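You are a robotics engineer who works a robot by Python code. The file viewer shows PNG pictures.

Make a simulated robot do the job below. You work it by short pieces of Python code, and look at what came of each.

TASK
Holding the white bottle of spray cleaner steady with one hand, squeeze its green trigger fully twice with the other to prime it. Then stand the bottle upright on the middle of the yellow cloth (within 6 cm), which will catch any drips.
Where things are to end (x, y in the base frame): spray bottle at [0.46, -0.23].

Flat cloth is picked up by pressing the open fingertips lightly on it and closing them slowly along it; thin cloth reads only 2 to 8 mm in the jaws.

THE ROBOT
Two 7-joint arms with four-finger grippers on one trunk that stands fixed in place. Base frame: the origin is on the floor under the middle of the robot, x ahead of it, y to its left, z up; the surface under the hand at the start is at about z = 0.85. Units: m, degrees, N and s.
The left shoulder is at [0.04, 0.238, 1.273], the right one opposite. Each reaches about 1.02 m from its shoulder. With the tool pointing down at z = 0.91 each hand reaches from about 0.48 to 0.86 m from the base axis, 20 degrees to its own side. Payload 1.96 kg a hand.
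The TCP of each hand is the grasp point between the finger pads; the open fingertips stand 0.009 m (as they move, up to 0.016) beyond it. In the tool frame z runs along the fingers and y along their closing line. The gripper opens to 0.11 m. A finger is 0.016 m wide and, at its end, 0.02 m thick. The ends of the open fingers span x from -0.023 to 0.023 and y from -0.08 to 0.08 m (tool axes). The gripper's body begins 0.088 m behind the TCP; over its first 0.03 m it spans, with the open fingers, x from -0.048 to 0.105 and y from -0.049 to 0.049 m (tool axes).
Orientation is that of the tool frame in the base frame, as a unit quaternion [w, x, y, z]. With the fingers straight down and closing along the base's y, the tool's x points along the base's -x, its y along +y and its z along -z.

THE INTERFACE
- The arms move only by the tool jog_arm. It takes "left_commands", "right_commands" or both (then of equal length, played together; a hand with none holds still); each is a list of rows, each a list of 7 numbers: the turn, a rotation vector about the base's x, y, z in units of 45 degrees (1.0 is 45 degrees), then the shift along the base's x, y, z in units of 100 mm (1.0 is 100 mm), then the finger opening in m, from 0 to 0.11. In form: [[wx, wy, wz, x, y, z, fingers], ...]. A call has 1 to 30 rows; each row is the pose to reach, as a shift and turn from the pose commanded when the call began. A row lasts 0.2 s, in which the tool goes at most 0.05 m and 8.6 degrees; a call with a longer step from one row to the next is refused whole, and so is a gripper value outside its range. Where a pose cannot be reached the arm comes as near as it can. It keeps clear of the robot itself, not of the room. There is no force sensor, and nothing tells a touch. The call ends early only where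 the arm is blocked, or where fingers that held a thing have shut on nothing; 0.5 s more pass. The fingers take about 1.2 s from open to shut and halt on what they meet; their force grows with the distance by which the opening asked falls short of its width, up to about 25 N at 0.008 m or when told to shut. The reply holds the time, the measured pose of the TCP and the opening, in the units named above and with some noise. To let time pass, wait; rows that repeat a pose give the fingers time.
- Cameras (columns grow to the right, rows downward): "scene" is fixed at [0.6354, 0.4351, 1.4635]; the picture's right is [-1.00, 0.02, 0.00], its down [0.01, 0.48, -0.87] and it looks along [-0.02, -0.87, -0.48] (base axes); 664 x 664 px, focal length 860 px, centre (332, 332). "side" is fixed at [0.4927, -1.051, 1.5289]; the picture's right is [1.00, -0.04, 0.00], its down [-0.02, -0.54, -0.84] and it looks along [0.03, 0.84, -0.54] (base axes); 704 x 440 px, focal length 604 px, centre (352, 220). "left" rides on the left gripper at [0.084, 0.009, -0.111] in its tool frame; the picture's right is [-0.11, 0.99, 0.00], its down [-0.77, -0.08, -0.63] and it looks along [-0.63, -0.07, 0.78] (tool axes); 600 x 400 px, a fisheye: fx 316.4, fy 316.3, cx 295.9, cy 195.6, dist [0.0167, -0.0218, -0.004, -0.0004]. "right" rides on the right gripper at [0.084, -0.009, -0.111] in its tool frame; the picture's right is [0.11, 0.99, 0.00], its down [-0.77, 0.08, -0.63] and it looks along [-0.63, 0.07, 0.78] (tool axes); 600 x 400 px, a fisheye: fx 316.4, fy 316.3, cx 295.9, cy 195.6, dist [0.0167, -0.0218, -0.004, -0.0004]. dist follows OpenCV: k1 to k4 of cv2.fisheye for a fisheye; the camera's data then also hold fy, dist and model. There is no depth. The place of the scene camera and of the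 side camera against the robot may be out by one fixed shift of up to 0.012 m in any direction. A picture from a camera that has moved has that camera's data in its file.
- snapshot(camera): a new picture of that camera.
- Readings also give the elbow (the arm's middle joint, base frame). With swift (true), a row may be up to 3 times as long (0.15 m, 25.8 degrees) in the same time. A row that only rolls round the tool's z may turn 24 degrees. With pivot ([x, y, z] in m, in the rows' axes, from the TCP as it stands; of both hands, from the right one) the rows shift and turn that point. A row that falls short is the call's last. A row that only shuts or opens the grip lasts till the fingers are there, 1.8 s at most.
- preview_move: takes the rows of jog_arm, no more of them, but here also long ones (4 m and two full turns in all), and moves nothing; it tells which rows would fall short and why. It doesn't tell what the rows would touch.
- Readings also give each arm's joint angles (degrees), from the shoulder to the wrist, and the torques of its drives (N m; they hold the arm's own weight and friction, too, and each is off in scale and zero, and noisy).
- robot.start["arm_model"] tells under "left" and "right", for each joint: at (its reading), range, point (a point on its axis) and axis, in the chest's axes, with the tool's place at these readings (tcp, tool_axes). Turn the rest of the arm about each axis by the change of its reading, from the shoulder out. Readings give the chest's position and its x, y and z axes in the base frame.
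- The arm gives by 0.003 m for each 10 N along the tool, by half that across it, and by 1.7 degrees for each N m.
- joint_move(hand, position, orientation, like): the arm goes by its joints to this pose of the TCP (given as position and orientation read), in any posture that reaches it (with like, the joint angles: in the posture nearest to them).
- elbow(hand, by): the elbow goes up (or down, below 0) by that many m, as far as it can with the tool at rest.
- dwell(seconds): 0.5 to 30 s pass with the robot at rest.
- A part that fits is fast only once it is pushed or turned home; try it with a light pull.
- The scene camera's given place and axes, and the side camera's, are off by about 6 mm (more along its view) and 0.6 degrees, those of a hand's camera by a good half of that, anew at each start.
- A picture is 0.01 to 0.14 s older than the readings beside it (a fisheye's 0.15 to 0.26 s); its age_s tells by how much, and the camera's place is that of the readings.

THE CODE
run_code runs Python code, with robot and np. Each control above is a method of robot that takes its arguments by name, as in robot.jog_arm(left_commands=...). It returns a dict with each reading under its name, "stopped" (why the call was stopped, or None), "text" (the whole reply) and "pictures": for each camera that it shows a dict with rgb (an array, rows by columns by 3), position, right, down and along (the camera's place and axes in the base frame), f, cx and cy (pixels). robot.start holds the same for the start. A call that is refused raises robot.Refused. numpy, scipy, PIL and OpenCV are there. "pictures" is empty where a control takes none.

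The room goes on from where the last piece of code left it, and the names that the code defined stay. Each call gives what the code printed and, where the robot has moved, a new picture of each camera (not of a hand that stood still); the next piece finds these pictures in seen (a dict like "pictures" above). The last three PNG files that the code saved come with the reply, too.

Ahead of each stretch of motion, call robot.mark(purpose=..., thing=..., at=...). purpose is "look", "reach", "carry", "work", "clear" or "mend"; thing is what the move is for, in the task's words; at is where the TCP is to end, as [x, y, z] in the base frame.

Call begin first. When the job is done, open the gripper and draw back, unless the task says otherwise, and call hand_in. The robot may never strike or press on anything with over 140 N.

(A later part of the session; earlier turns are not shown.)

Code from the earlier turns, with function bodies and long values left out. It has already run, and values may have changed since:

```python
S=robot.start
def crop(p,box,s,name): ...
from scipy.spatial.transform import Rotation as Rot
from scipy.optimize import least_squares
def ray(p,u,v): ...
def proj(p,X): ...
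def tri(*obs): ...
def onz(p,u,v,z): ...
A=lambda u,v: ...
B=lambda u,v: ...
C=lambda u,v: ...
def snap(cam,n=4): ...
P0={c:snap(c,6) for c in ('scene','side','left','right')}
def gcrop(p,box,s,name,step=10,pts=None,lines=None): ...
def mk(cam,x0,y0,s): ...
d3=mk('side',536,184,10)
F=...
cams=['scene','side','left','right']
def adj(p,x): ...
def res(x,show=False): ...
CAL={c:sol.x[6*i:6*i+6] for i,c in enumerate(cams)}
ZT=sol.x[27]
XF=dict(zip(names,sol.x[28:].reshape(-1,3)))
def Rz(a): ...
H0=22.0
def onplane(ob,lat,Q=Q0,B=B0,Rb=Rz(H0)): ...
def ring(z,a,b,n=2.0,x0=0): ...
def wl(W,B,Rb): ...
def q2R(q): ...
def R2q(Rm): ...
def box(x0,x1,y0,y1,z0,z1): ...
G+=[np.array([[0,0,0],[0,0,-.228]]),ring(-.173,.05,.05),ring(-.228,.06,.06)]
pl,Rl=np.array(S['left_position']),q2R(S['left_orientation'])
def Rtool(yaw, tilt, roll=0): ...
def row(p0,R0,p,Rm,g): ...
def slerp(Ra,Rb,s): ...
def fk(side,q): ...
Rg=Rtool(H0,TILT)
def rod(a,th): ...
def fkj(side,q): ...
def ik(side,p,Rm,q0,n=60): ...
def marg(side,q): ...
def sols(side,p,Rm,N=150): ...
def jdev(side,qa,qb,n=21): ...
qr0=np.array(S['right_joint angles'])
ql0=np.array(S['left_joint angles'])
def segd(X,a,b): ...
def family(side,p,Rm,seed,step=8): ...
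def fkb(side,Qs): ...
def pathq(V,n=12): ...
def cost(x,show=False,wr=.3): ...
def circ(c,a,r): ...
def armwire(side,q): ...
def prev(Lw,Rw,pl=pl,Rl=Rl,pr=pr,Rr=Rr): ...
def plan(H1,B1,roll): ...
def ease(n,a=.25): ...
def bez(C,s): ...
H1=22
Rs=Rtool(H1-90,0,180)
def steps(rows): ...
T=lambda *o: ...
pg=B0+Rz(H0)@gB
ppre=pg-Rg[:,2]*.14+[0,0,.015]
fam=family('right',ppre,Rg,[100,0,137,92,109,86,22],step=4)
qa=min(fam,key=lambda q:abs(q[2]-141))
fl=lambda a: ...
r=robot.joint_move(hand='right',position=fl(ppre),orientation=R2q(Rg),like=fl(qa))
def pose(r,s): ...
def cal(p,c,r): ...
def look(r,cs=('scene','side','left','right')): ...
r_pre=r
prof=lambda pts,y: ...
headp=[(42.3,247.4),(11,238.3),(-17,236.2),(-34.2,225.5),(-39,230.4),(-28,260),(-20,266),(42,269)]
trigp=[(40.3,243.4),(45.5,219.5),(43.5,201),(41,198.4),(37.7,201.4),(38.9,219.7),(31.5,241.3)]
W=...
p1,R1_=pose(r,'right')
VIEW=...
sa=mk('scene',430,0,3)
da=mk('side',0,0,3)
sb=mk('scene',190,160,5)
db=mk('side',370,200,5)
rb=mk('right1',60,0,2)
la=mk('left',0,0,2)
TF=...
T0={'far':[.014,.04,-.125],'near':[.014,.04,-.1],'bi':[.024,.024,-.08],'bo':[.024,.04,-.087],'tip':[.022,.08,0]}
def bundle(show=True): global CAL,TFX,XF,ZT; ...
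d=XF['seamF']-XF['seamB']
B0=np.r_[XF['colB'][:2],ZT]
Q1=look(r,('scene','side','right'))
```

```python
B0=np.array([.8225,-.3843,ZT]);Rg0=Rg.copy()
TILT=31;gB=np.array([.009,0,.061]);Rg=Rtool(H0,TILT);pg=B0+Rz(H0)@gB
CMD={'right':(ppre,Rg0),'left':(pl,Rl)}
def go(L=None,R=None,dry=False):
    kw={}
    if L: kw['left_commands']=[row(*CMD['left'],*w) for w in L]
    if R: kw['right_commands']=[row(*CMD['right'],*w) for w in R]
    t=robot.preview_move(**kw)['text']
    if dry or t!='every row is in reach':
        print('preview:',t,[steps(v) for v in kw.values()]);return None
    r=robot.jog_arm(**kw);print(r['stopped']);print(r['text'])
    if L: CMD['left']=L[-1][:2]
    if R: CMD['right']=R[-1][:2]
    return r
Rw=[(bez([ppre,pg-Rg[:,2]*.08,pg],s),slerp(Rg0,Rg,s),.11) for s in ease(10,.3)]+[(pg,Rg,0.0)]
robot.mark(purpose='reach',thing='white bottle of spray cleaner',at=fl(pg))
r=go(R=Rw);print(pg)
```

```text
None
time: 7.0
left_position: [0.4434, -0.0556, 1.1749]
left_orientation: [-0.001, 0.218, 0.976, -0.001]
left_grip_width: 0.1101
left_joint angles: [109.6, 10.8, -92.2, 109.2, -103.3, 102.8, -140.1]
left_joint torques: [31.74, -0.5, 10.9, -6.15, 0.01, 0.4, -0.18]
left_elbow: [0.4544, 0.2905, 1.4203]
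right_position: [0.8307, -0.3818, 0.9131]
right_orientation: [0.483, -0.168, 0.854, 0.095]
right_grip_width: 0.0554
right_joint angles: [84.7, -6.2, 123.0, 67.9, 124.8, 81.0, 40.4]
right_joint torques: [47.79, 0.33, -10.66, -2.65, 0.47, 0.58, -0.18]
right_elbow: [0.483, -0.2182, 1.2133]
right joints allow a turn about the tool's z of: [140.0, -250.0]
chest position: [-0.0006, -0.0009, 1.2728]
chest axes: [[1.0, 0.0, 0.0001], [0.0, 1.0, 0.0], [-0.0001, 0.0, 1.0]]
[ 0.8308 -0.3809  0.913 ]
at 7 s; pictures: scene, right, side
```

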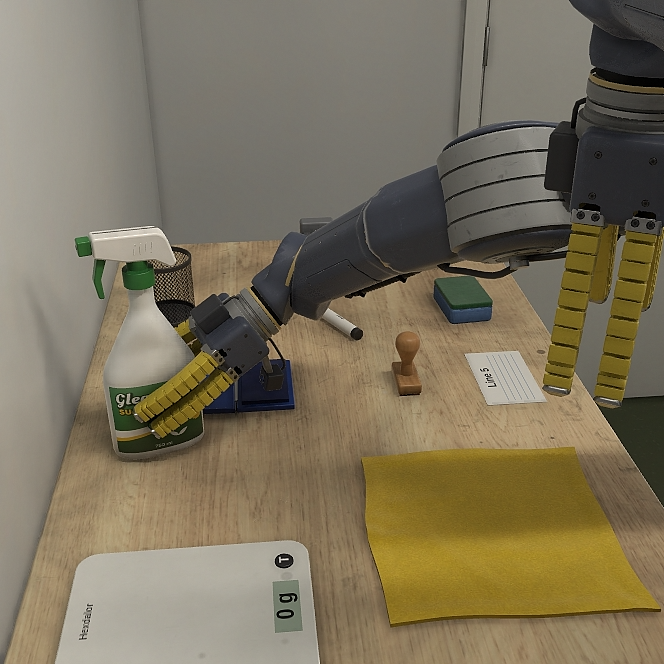

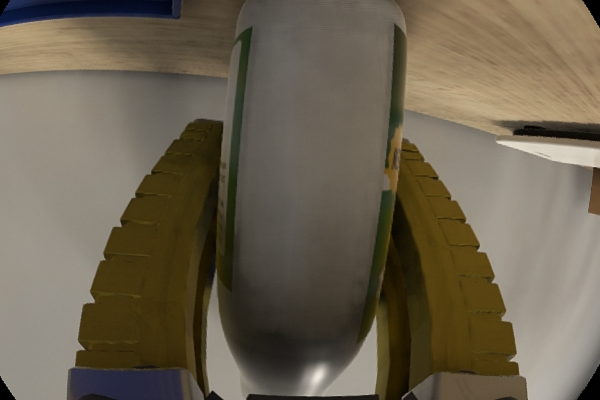

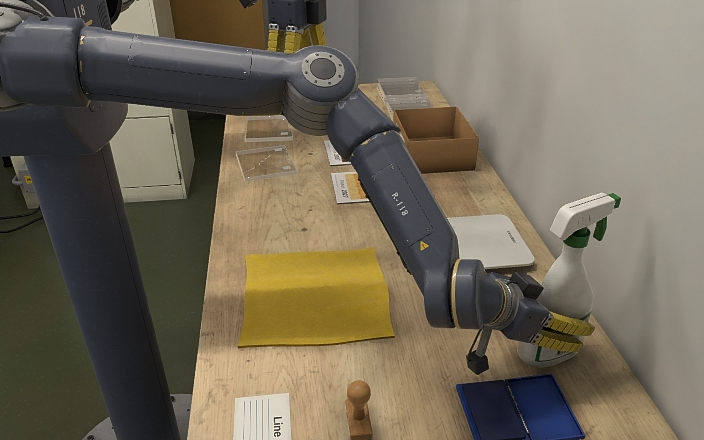

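```python
r_grasp=r;Qg=look(r,('scene','side','right'))
qr=np.array(r['right_joint angles'])
SPH=np.array([[.09,.009,-.118,.02],[.055,.009,-.125,.01],[0,.02,-.12,.04],[0,-.02,-.12,.04],[0,0,-.18,.045],[0,0,-.228,.06]]+[[sx*.015,sy*y,z,.014] for sx in(1,-1) for sy in(1,-1) for y,z in((.035,-.08),(.052,-.04),(.068,0))])
def gap(pL,RL,qr):
    p,Rm,pts,J=fkj('right',qr);ax=J[3:,3]/.3;X=SPH[:,:3]@RL.T+pL
    caps=[(pts[1],pts[3],.05),(pts[3]-ax*.03,pts[3]+ax*.03,.058),(pts[4]-(pts[5]-pts[4])*.3,pts[5],.045)]
    return min(segd(x[None],a,b)-rr-s for x,s in zip(X,SPH[:,3]) for a,b,rr in caps)
for Bxy in([.58,-.28],[.61,-.29],[.64,-.30],[.66,-.29]):
    B1=np.r_[Bxy,ZT+.035];ph=B1+Rz(H1)@gB;ps=B1+Rz(H1)@np.array([.0145,-.003,.190])
    for back in(.07,.10):
        ps0=ps-Rs[:,2]*back
        fam=family('left',ps0,Rs,[85,12,-114,104,-40,-40,-36]);ql=min(fam,key=lambda q:abs(fkj('left',q)[2][3][2]-1.23))
        p,Rm,_=fkb('left',np.linspace(ql0,ql,21));g1=[gap(a,b,qr) for a,b in zip(p,Rm)]
        q=qr.copy();g2=[]
        for s in np.linspace(0,1,12):
            q[2]-=1;q,e=ik('right',bez([pg,pg+[0,0,.06],ph+[.06,-.03,.015],ph],s),Rg,q);g2.append(gap(ps0,Rs,q))
        print(Bxy,back,ql.round(0),np.round(jdev('left',ql0,ql),2),'gap start/min/end',np.round([g1[0],min(g1),g1[-1]],3),'carry',round(min(g2),3),'sq',round(gap(ps,Rs,q),3),q.round(0))
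gcrop(Qg['scene'],(60,210,310,470),4,'b.png',0,lines=wl(W,B0,Rz(H0)))
gcrop(Qg['side'],(460,180,640,390),5,'c.png',0,lines=wl(W,B0,Rz(H0)))
```

```text
[0.58, -0.28] 0.07 [  87.   12. -118.  104.  -41.  -44.  -31.] [0.1  1.45 1.08 1.17] gap start/min/end [ 0.021 -0.043  0.028] carry -0.001 sq 0.024 [ 95. -23. 135. 124. 115. 120.  -2.]
[0.58, -0.28] 0.1 [  85.   17. -115.  108.  -41.  -41.  -36.] [0.1  1.55 1.08 1.17] gap start/min/end [ 0.021 -0.046  0.027] carry -0.002 sq 0.024 [ 95. -23. 135. 124. 115. 120.  -2.]
[0.61, -0.29] 0.07 [  87.   11. -117.   98.  -46.  -39.  -27.] [0.09 1.34 1.08 1.17] gap start/min/end [ 0.021 -0.047  0.019] carry 0.006 sq 0.04 [ 94. -23. 132. 119. 117. 115.   4.]
[0.61, -0.29] 0.1 [  87.   15. -117.  103.  -46.  -40.  -27.] [0.09 1.41 1.08 1.17] gap start/min/end [ 0.021 -0.047  0.036] carry 0.012 sq 0.04 [ 94. -23. 132. 119. 117. 115.   4.]
[0.64, -0.3] 0.07 [  86.   10. -114.   92.  -52.  -34.  -22.] [0.09 1.25 1.08 1.17] gap start/min/end [ 0.021 -0.054  0.01 ] carry 0.008 sq 0.057 [ 92. -23. 128. 114. 119. 112.  11.]
[0.64, -0.3] 0.1 [  86.   13. -115.   96.  -52.  -36.  -23.] [0.09 1.3  1.08 1.17] gap start/min/end [ 0.021 -0.051  0.027] carry 0.02 sq 0.057 [ 92. -23. 128. 114. 119. 112.  11.]
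[0.66, -0.29] 0.07 [  87.   10. -117.   89.  -58.  -35.  -14.] [0.08 1.21 1.08 1.17] gap start/min/end [ 0.021 -0.051  0.02 ] carry 0.018 sq 0.065 [ 93. -23. 130. 111. 121. 106.  14.]
[0.66, -0.29] 0.1 [  85.   14. -114.   94.  -58.  -32.  -19.] [0.08 1.26 1.08 1.17] gap start/min/end [ 0.021 -0.049  0.036] carry 0.029 sq 0.065 [ 93. -23. 130. 111. 121. 106.  14.]
at 7 s; pictures: b.png, c.png
```

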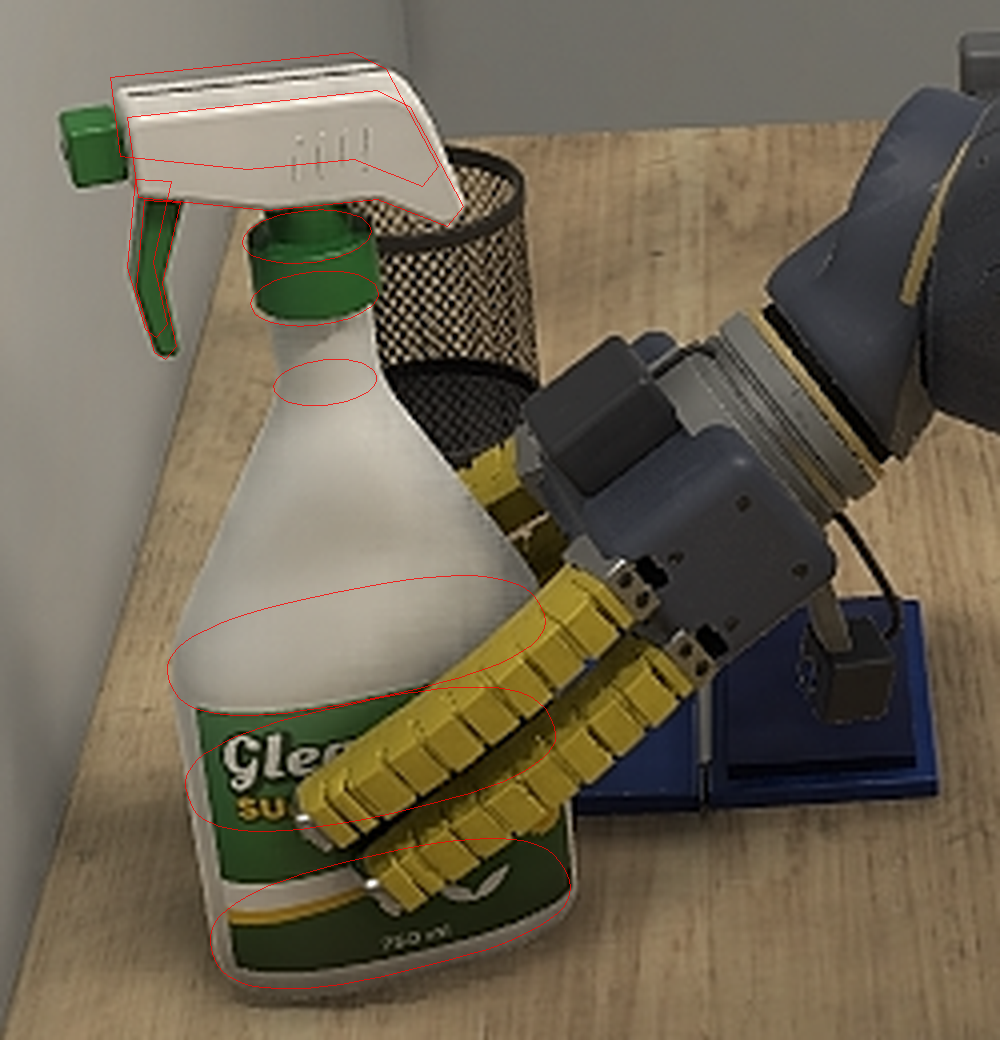

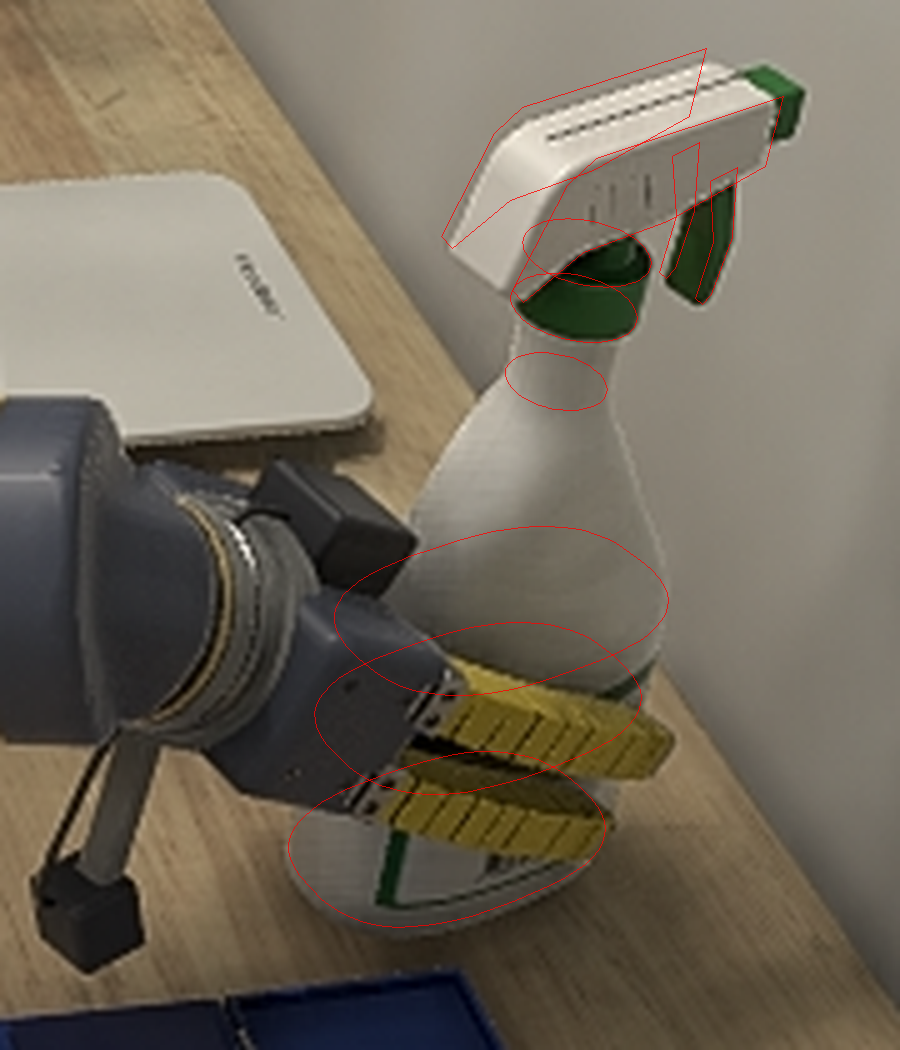

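```python
def lowest_elbow(p,Rm):
    w=p-Rm[:,2]*.228;d=w-[.04,.238,1.273];D=np.linalg.norm(d);a=np.arcsin(-d[2]/D);b=np.arccos((.444**2+D*D-.347**2)/(2*.444*D));return 1.273-.444*np.sin(a+b)
H2=90;B2=np.array([.46,-.232,ZT+.004]);Rp=Rtool(H2,TILT);pp=B2+Rz(H2)@gB
def plan2(Bxy,hz,H1,back=.075,n=25,nr=15):
    B1=np.r_[Bxy,ZT+hz];Rh=Rtool(H1,TILT);ph=B1+Rz(H1)@gB;Rs=Rtool(H1-90,0,180);ps=B1+Rz(H1)@np.array([.0145,-.003,.190]);ps0=ps-Rs[:,2]*back
    Lw=[(bez([pl,pl+[.13,.02,-.05],ps0-Rs[:,2]*.07,ps0],s),slerp(Rl,Rs,s),.11-.025*s) for s in ease(n,.2)]
    Rw=[(pg,Rg,0.)]*(n-nr)+[(bez([pg,pg+[0,0,hz*1.1],ph+[.05,-.025,0],ph],s),slerp(Rg,Rh,s*s),0.) for s in ease(nr,.3)]
    return Lw,Rw,B1,ph,Rh,ps,Rs
for Bxy in([.60,-.29],[.63,-.295],[.66,-.30]):
  for hz in(.05,):
    for H in(22,):
      for nr in(12,18):
        Lw,Rw,B1,ph,Rh,ps,Rs=plan2(Bxy,hz,H,nr=nr)
        aw=(ps-Rs[:,2]*.2+[0,0,.04],Rs,.085)
        print(Bxy,hz,H,nr,round(min(lowest_elbow(*w[:2]) for w in Lw),3),prev(Lw+[(ps,Rs,.085),aw,aw,aw],Rw+[Rw[-1]]*2+[((ph+pp)/2,slerp(Rh,Rp,.5),0),(pp,Rp,0.)],pr=pg,Rr=Rg))
```

```text
[0.6, -0.29] 0.05 22 12 0.896 every row is in reach
[0.6, -0.29] 0.05 22 18 0.896 every row is in reach
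[0.63, -0.295] 0.05 22 12 0.91 every row is in reach
[0.63, -0.295] 0.05 22 18 0.91 every row is in reach
[0.66, -0.3] 0.05 22 12 0.925 every row is in reach
[0.66, -0.3] 0.05 22 18 0.925 every row is in reach
at 7 s; pictures: scene, side
```

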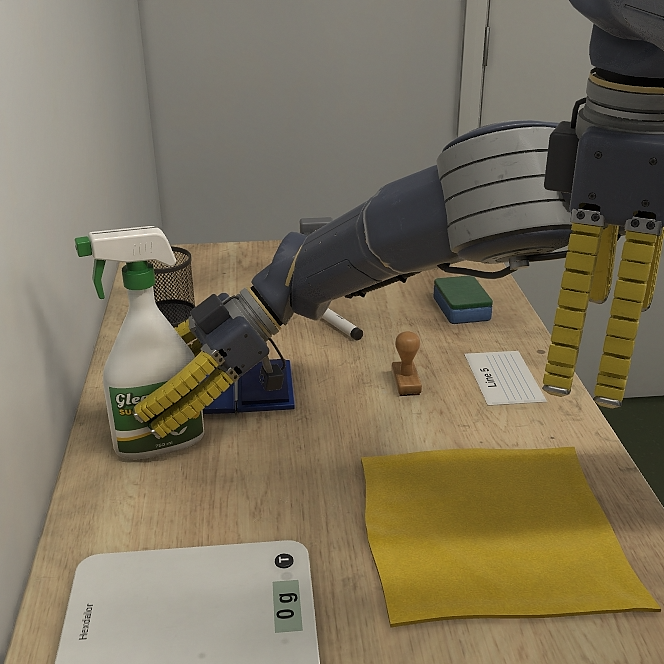

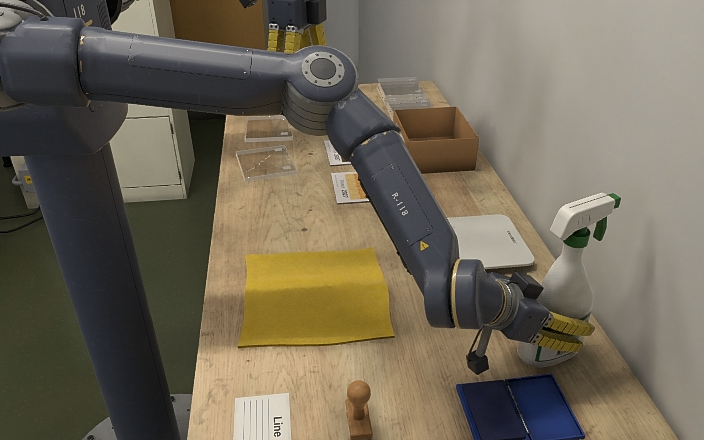

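```python
H1=22
Lw,Rw,B1,ph,Rh,ps,Rs=plan2([.655,-.30],.055,H1,nr=15)
BP=np.vstack(W)
dm=min((np.linalg.norm((SPH[:,:3]@l[1].T+l[0])[:,None]-(BP@Rz(H1).T+w[0]-Rz(H1)@gB)[None],axis=2).min(1)-SPH[:,3]).min() for l,w in zip(Lw,Rw))
print('left hand to bottle',dm,'lowest possible elbow',min(lowest_elbow(*w[:2]) for w in Lw),steps([row(pl,Rl,*w) for w in Lw]))
assert dm>.03
robot.mark(purpose='carry',thing='white bottle of spray cleaner',at=fl(ph))
r=go(L=Lw,R=Rw);print(ph,Lw[-1][0])
```

```text
left hand to bottle 0.05047278495613482 lowest possible elbow 0.9240486943386581 (np.float64(0.01506394048849168), np.float64(7.4983799865861265))
None
time: 12.5
left_position: [0.6425, -0.2274, 1.096]
left_orientation: [0.394, 0.587, -0.396, 0.586]
left_grip_width: 0.0868
left_joint angles: [47.1, 5.8, -53.6, 90.9, -125.5, 28.0, -24.2]
left_joint torques: [32.28, -8.27, 8.13, 4.02, 0.22, -0.96, -0.27]
left_elbow: [0.3775, 0.2531, 0.986]
right_position: [0.6625, -0.2979, 0.9687]
right_orientation: [0.484, -0.167, 0.854, 0.095]
right_grip_width: 0.0554
right_joint angles: [93.4, -23.5, 126.2, 112.5, 117.7, 110.2, 14.5]
right_joint torques: [50.02, -0.64, -15.57, -1.08, 1.69, 2.75, -0.25]
right_elbow: [0.4568, -0.089, 1.278]
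left joints allow a turn about the tool's z of: [210.0, -110.0]
right joints allow a turn about the tool's z of: [170.0, -180.0]
chest position: [-0.0002, -0.0009, 1.2728]
chest axes: [[1.0, 0.0, -0.0002], [0.0, 1.0, 0.0], [0.0002, 0.0, 1.0]]
[ 0.6633 -0.2966  0.968 ] [ 0.6415 -0.2278  1.097 ]
at 12 s; pictures: scene, right, left, side
```

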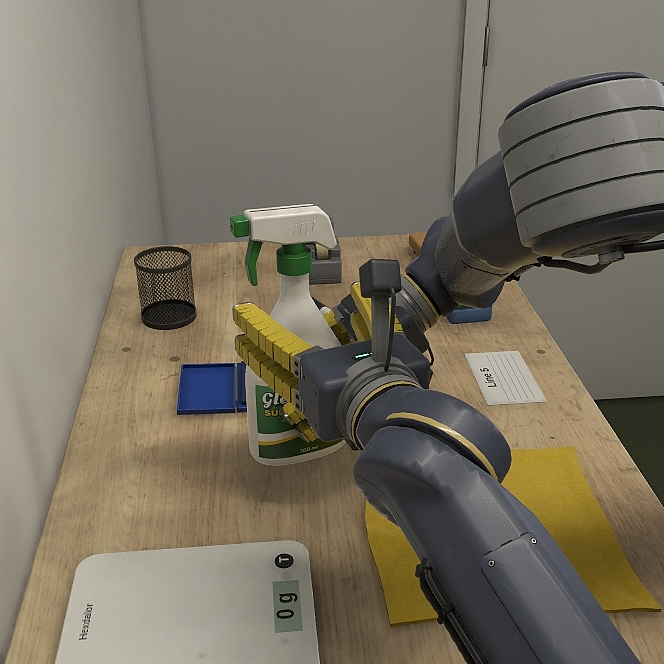

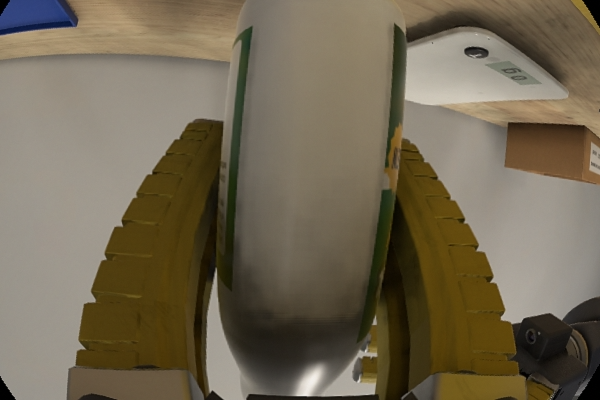

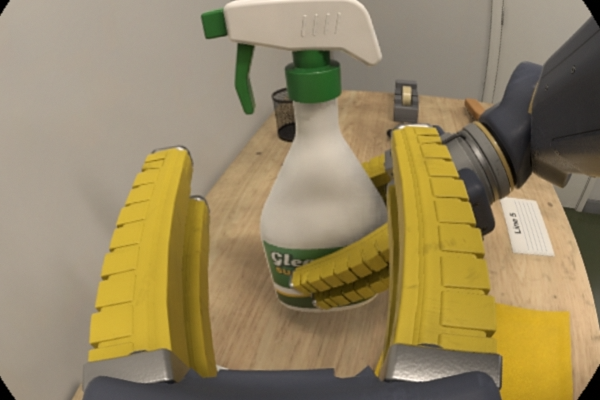

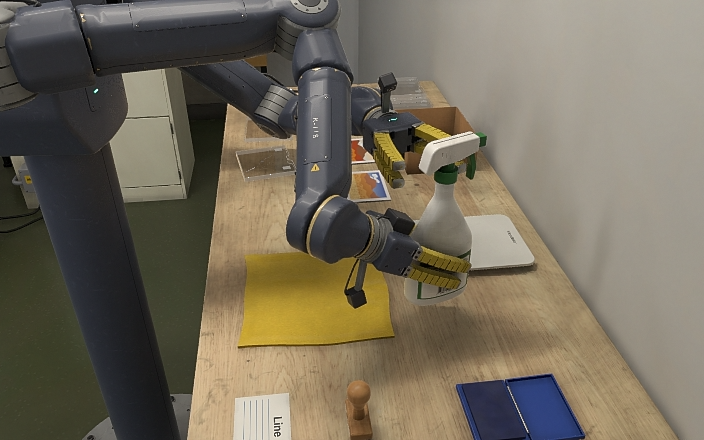

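```python
r_hold=r;Q2=look(r)
pL,RL=pose(r,'left');pR,RR=pose(r,'right')
Bh=pR-Rz(H1)@gB
def fingers(w):
    o=[]
    for sx in(1,-1):
        for sy in(1,-1): o+=box(sx*.007,sx*.023,sy*w/2,sy*(w/2+.02),0,0)[:1]
    return o
ln=wl(W,Bh,Rz(H1))+wl(fingers(.0868),pL,RL)
gcrop(Q2['left'],(120,0,470,260),4,'a.png',0,lines=ln)
gcrop(Q2['scene'],(215,190,415,390),6,'b.png',0,lines=ln)
gcrop(Q2['side'],(350,100,500,250),8,'c.png',0,lines=ln)
```

```text
at 12 s; pictures: a.png, b.png, c.png
```

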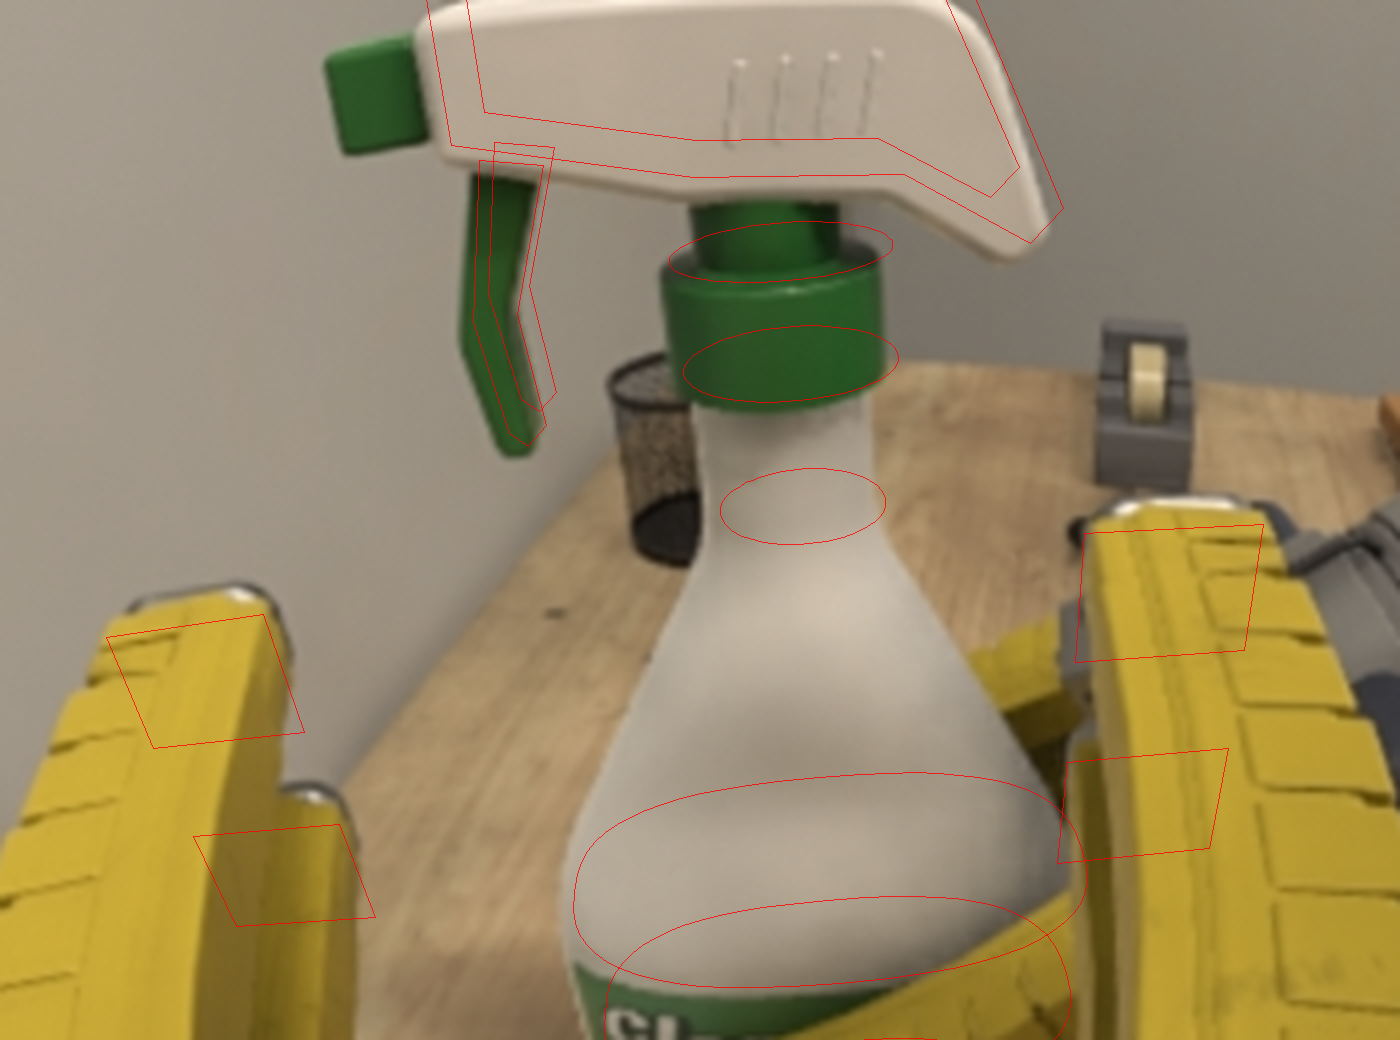

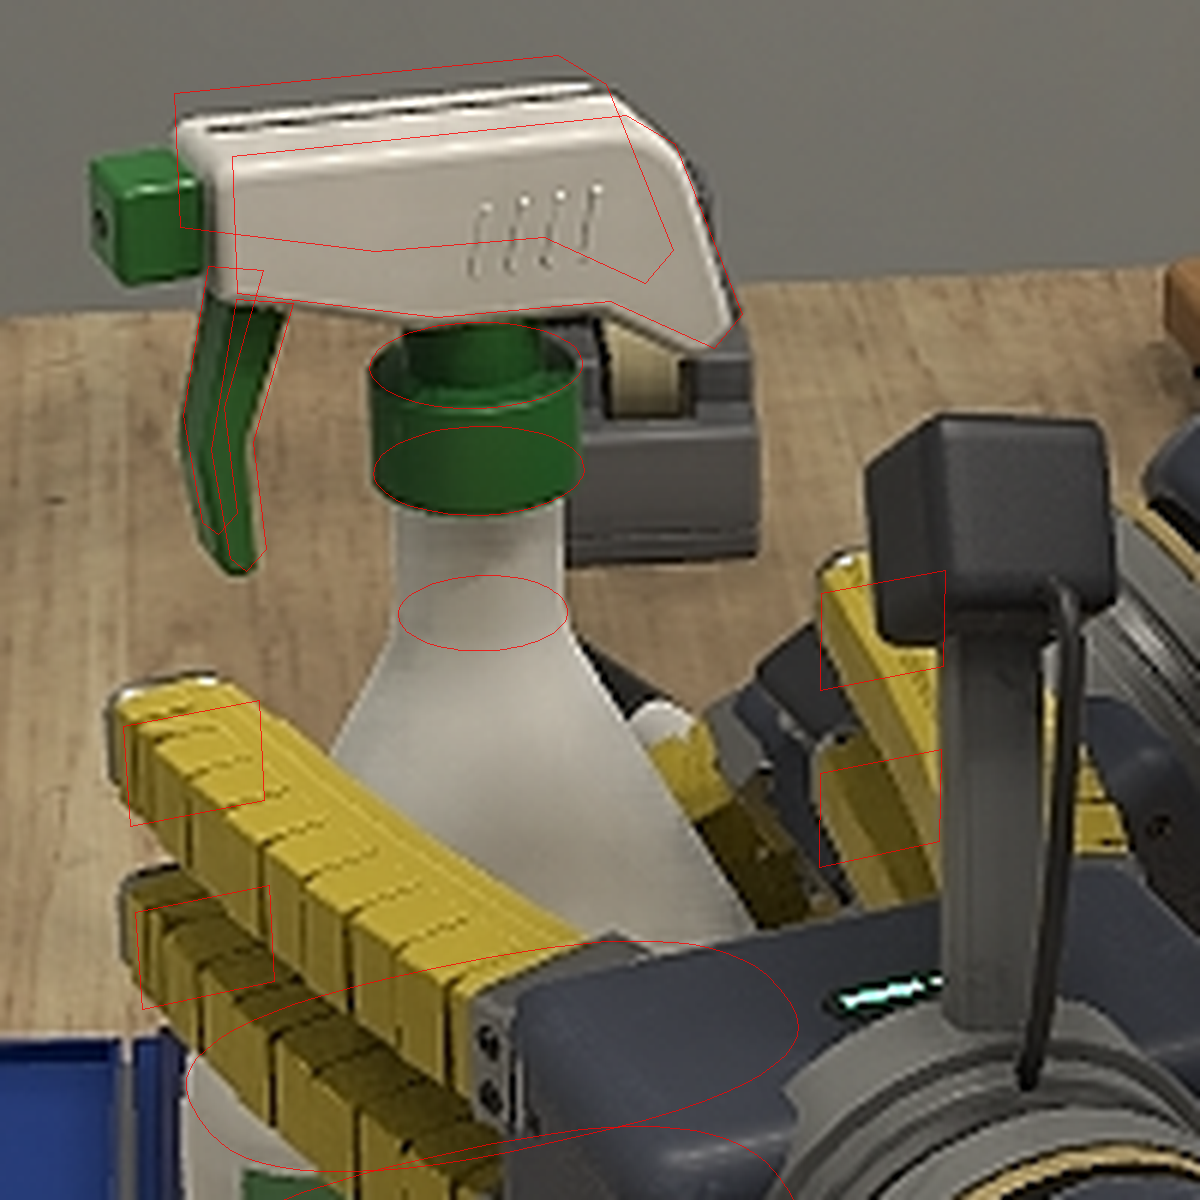

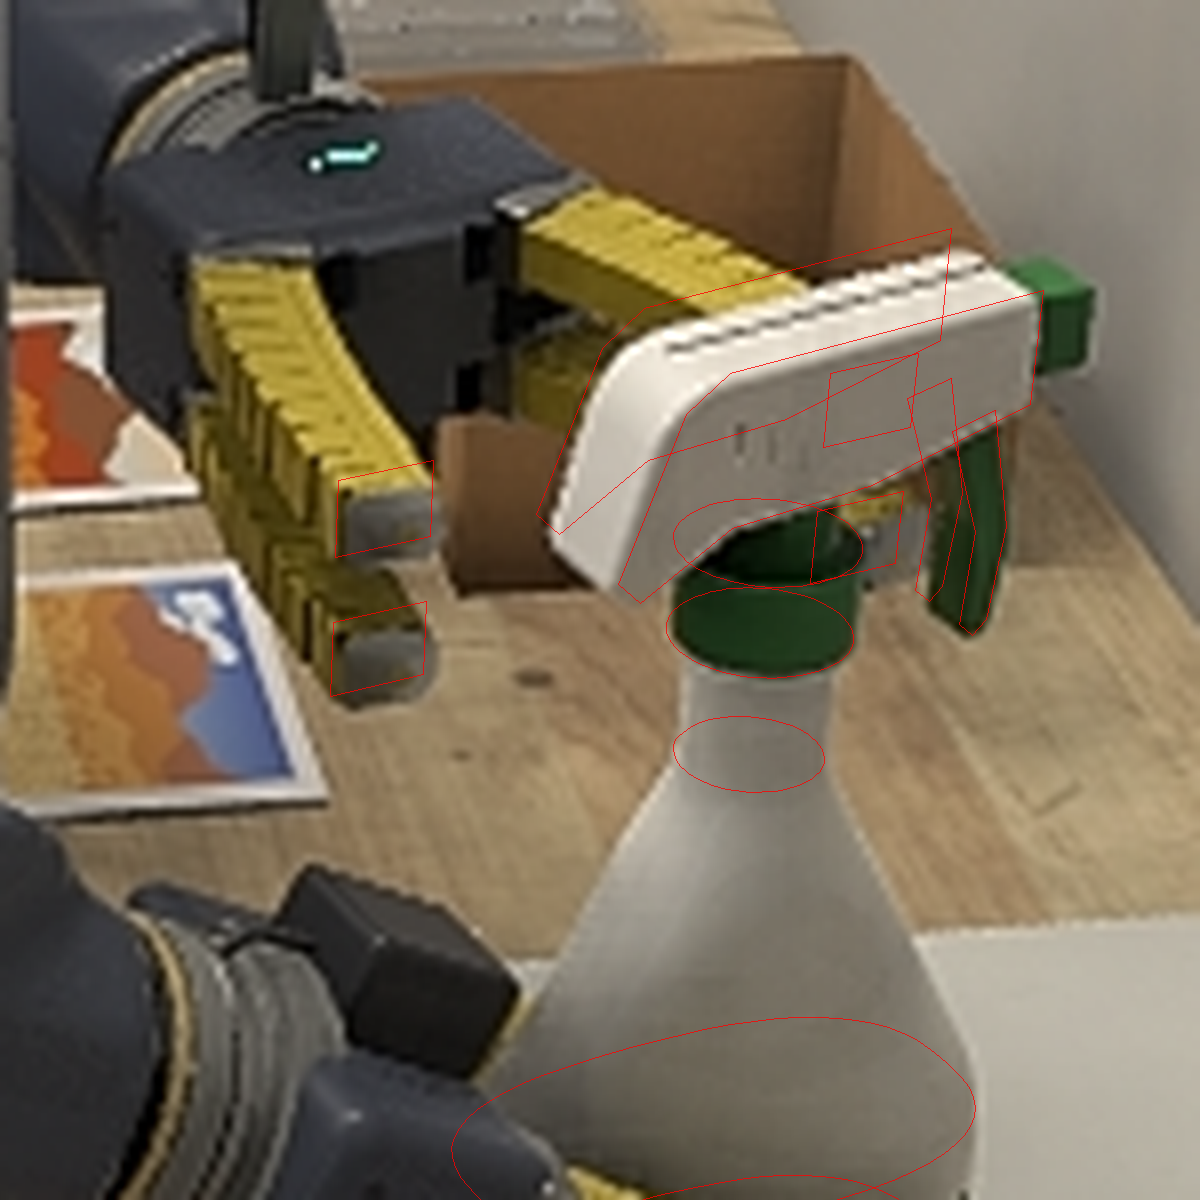

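```python
Bh=pR-Rz(H1)@gB+Rz(H1)@[.001,0,-.0005]
errL=pL-CMD['left'][0];print(errL)
Rq=Rz(H1)@Rot.from_euler('y',4,degrees=True).as_matrix()@Rz(-H1)@Rs
def sq(x): return Bh+Rz(H1)@np.array([x,-.003,.192])-errL*.7
p0,R0=CMD['left'];pin=sq(.0145)
Lw=[(p0+(pin-p0)*s,slerp(R0,Rq,s),.085 if s<.5 else .078) for s in ease(7,.35)]
robot.mark(purpose='reach',thing='green trigger',at=fl(pin))
r=go(L=Lw)
Q3=look(r,('scene','side','left'));pL,RL=pose(r,'left');print(Rz(-H1)@(pL-Bh))
def views(Q,ln=None):
    gcrop(Q['left'],(120,0,470,300),3,'a.png',0,lines=ln)
    gcrop(Q['scene'],(190,190,390,360),5,'b.png',0,lines=ln)
    gcrop(Q['side'],(380,110,520,240),8,'c.png',0,lines=ln)
views(Q3)
```

```text
[ 0.001   0.0004 -0.001 ]
None
time: 14.4
left_position: [0.669, -0.2984, 1.0986]
left_orientation: [0.414, 0.599, -0.374, 0.574]
left_grip_width: 0.0781
left_joint angles: [50.5, -3.4, -54.4, 77.7, -120.4, 24.7, -26.8]
left_joint torques: [33.09, -10.49, 7.86, 4.36, 0.22, -0.68, -0.13]
left_elbow: [0.3936, 0.1852, 1.0077]
right_position: [0.6626, -0.2976, 0.9686]
right_orientation: [0.484, -0.167, 0.854, 0.095]
right_grip_width: 0.0554
right_joint angles: [93.4, -23.5, 126.1, 112.5, 117.8, 110.1, 14.5]
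right_joint torques: [49.14, 0.3, -15.41, -1.24, 1.68, 2.65, -0.19]
right_elbow: [0.4568, -0.0855, 1.2789]
left joints allow a turn about the tool's z of: [220.0, -80.0]
chest position: [-0.0003, -0.001, 1.2728]
chest axes: [[1.0, 0.0, -0.0002], [0.0, 1.0, 0.0001], [0.0002, -0.0001, 1.0]]
[ 0.0138 -0.0029  0.1914]
at 14 s; pictures: scene, left, side, a.png, b.png, c.png
```

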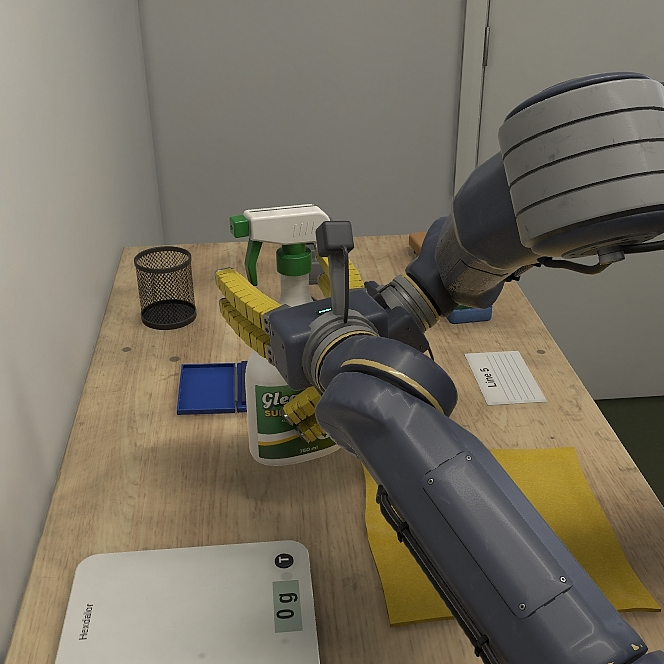

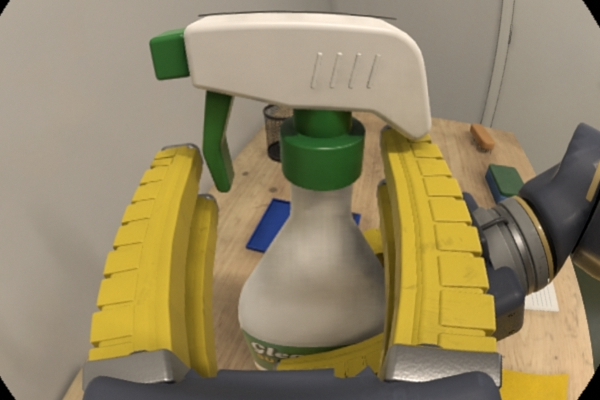

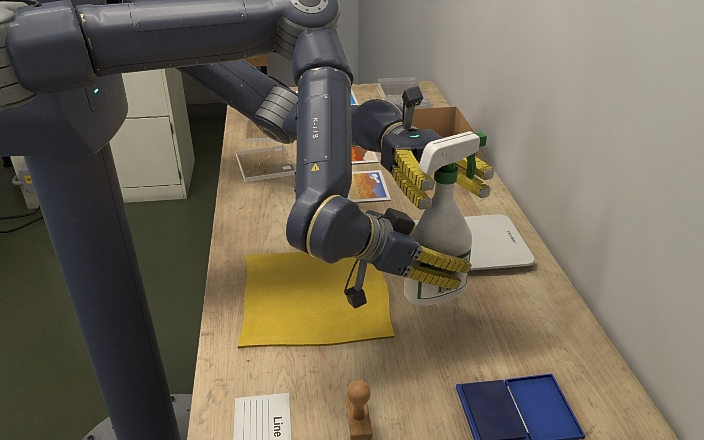

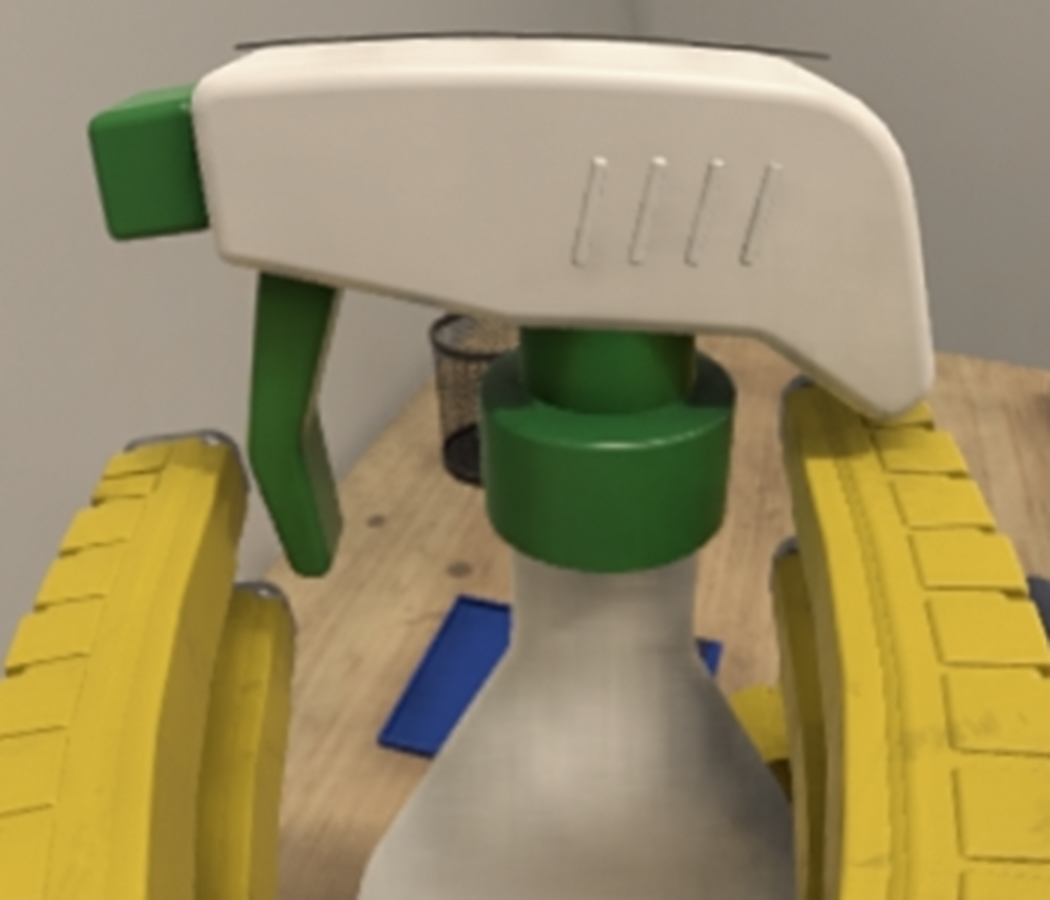

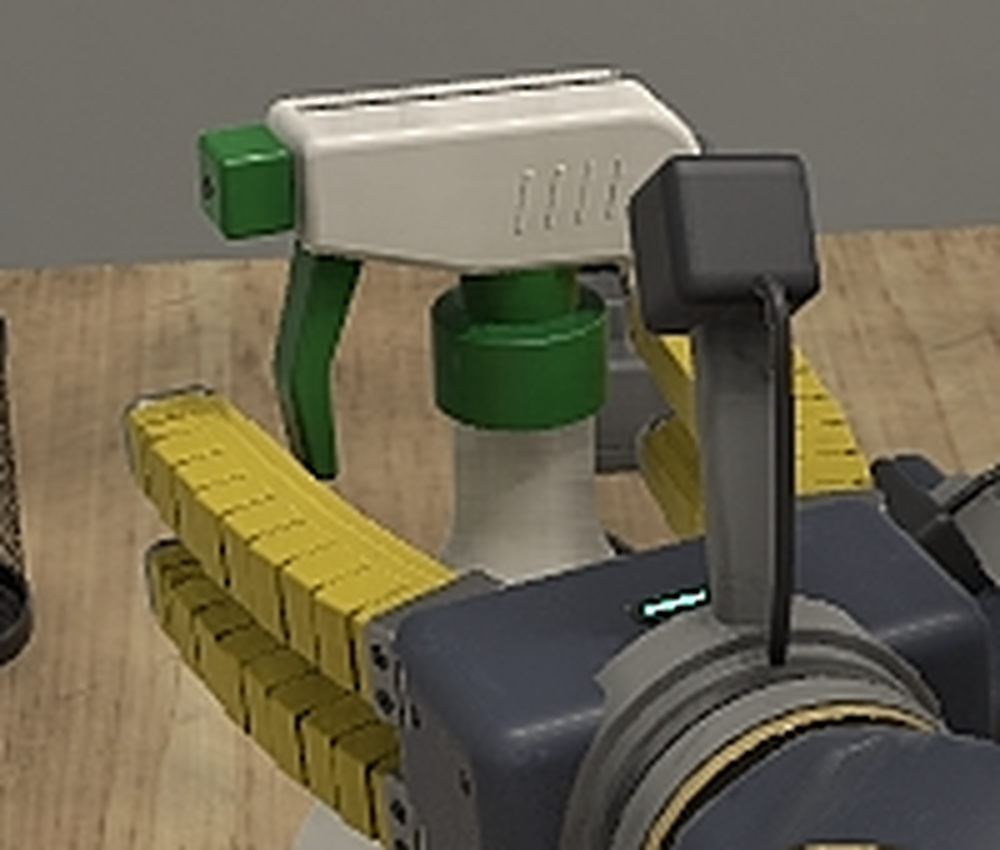

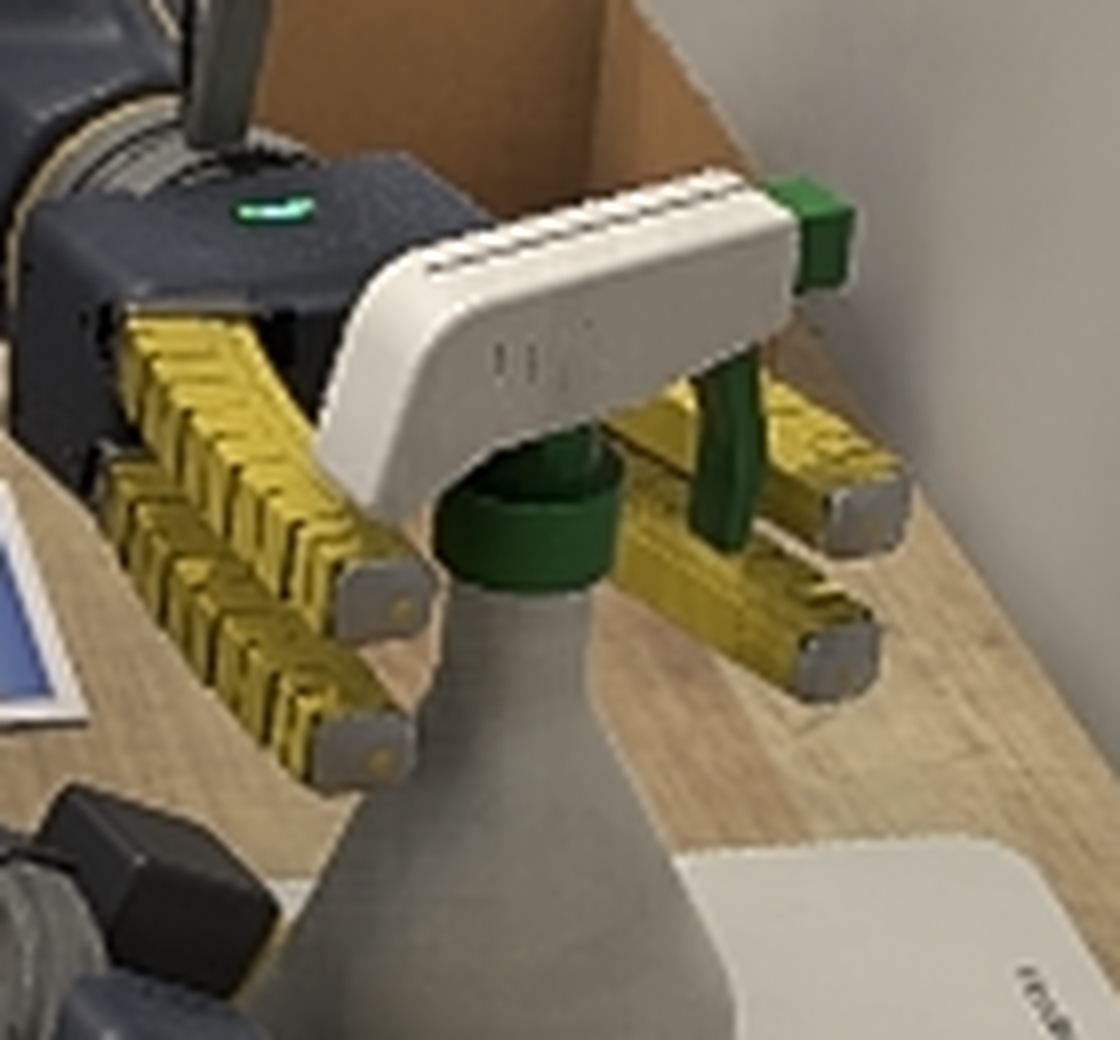

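```python
SQ=[(.0145,.070),(.0145,.063),(.0142,.058),(.013,.053),(.0115,.048),(.010,.043),(.0085,.037),(.008,.030),(.008,.024)]
robot.mark(purpose='work',thing='green trigger',at=fl(sq(.008)))
r=go(L=[(sq(x),Rq,g) for x,g in SQ]);r_s1=r
Q4=look(r);pL,RL=pose(r,'left');print(Rz(-H1)@(pL-Bh))
views(Q4)
```

```text
None
time: 17.4
left_position: [0.6629, -0.3012, 1.0997]
left_orientation: [0.414, 0.601, -0.374, 0.573]
left_grip_width: 0.0476
left_joint angles: [49.8, -3.8, -53.9, 78.6, -123.2, 25.7, -24.9]
left_joint torques: [33.86, -9.4, 8.6, 4.97, 0.04, -1.0, -0.35]
left_elbow: [0.3883, 0.1851, 1.0029]
right_position: [0.6625, -0.2974, 0.9684]
right_orientation: [0.485, -0.169, 0.853, 0.091]
right_grip_width: 0.0554
right_joint angles: [93.3, -23.7, 126.1, 112.7, 118.3, 110.0, 14.2]
right_joint torques: [49.18, 1.43, -16.12, -0.75, 1.77, 2.56, -0.02]
right_elbow: [0.4596, -0.0831, 1.2773]
left joints allow a turn about the tool's z of: [220.0, -70.0]
chest position: [-0.0002, -0.001, 1.2728]
chest axes: [[1.0, 0.0, -0.0002], [0.0, 1.0, 0.0001], [0.0002, -0.0001, 1.0]]
[ 0.0071 -0.0032  0.1925]
at 17 s; pictures: scene, left, side, a.png, b.png, c.png
```

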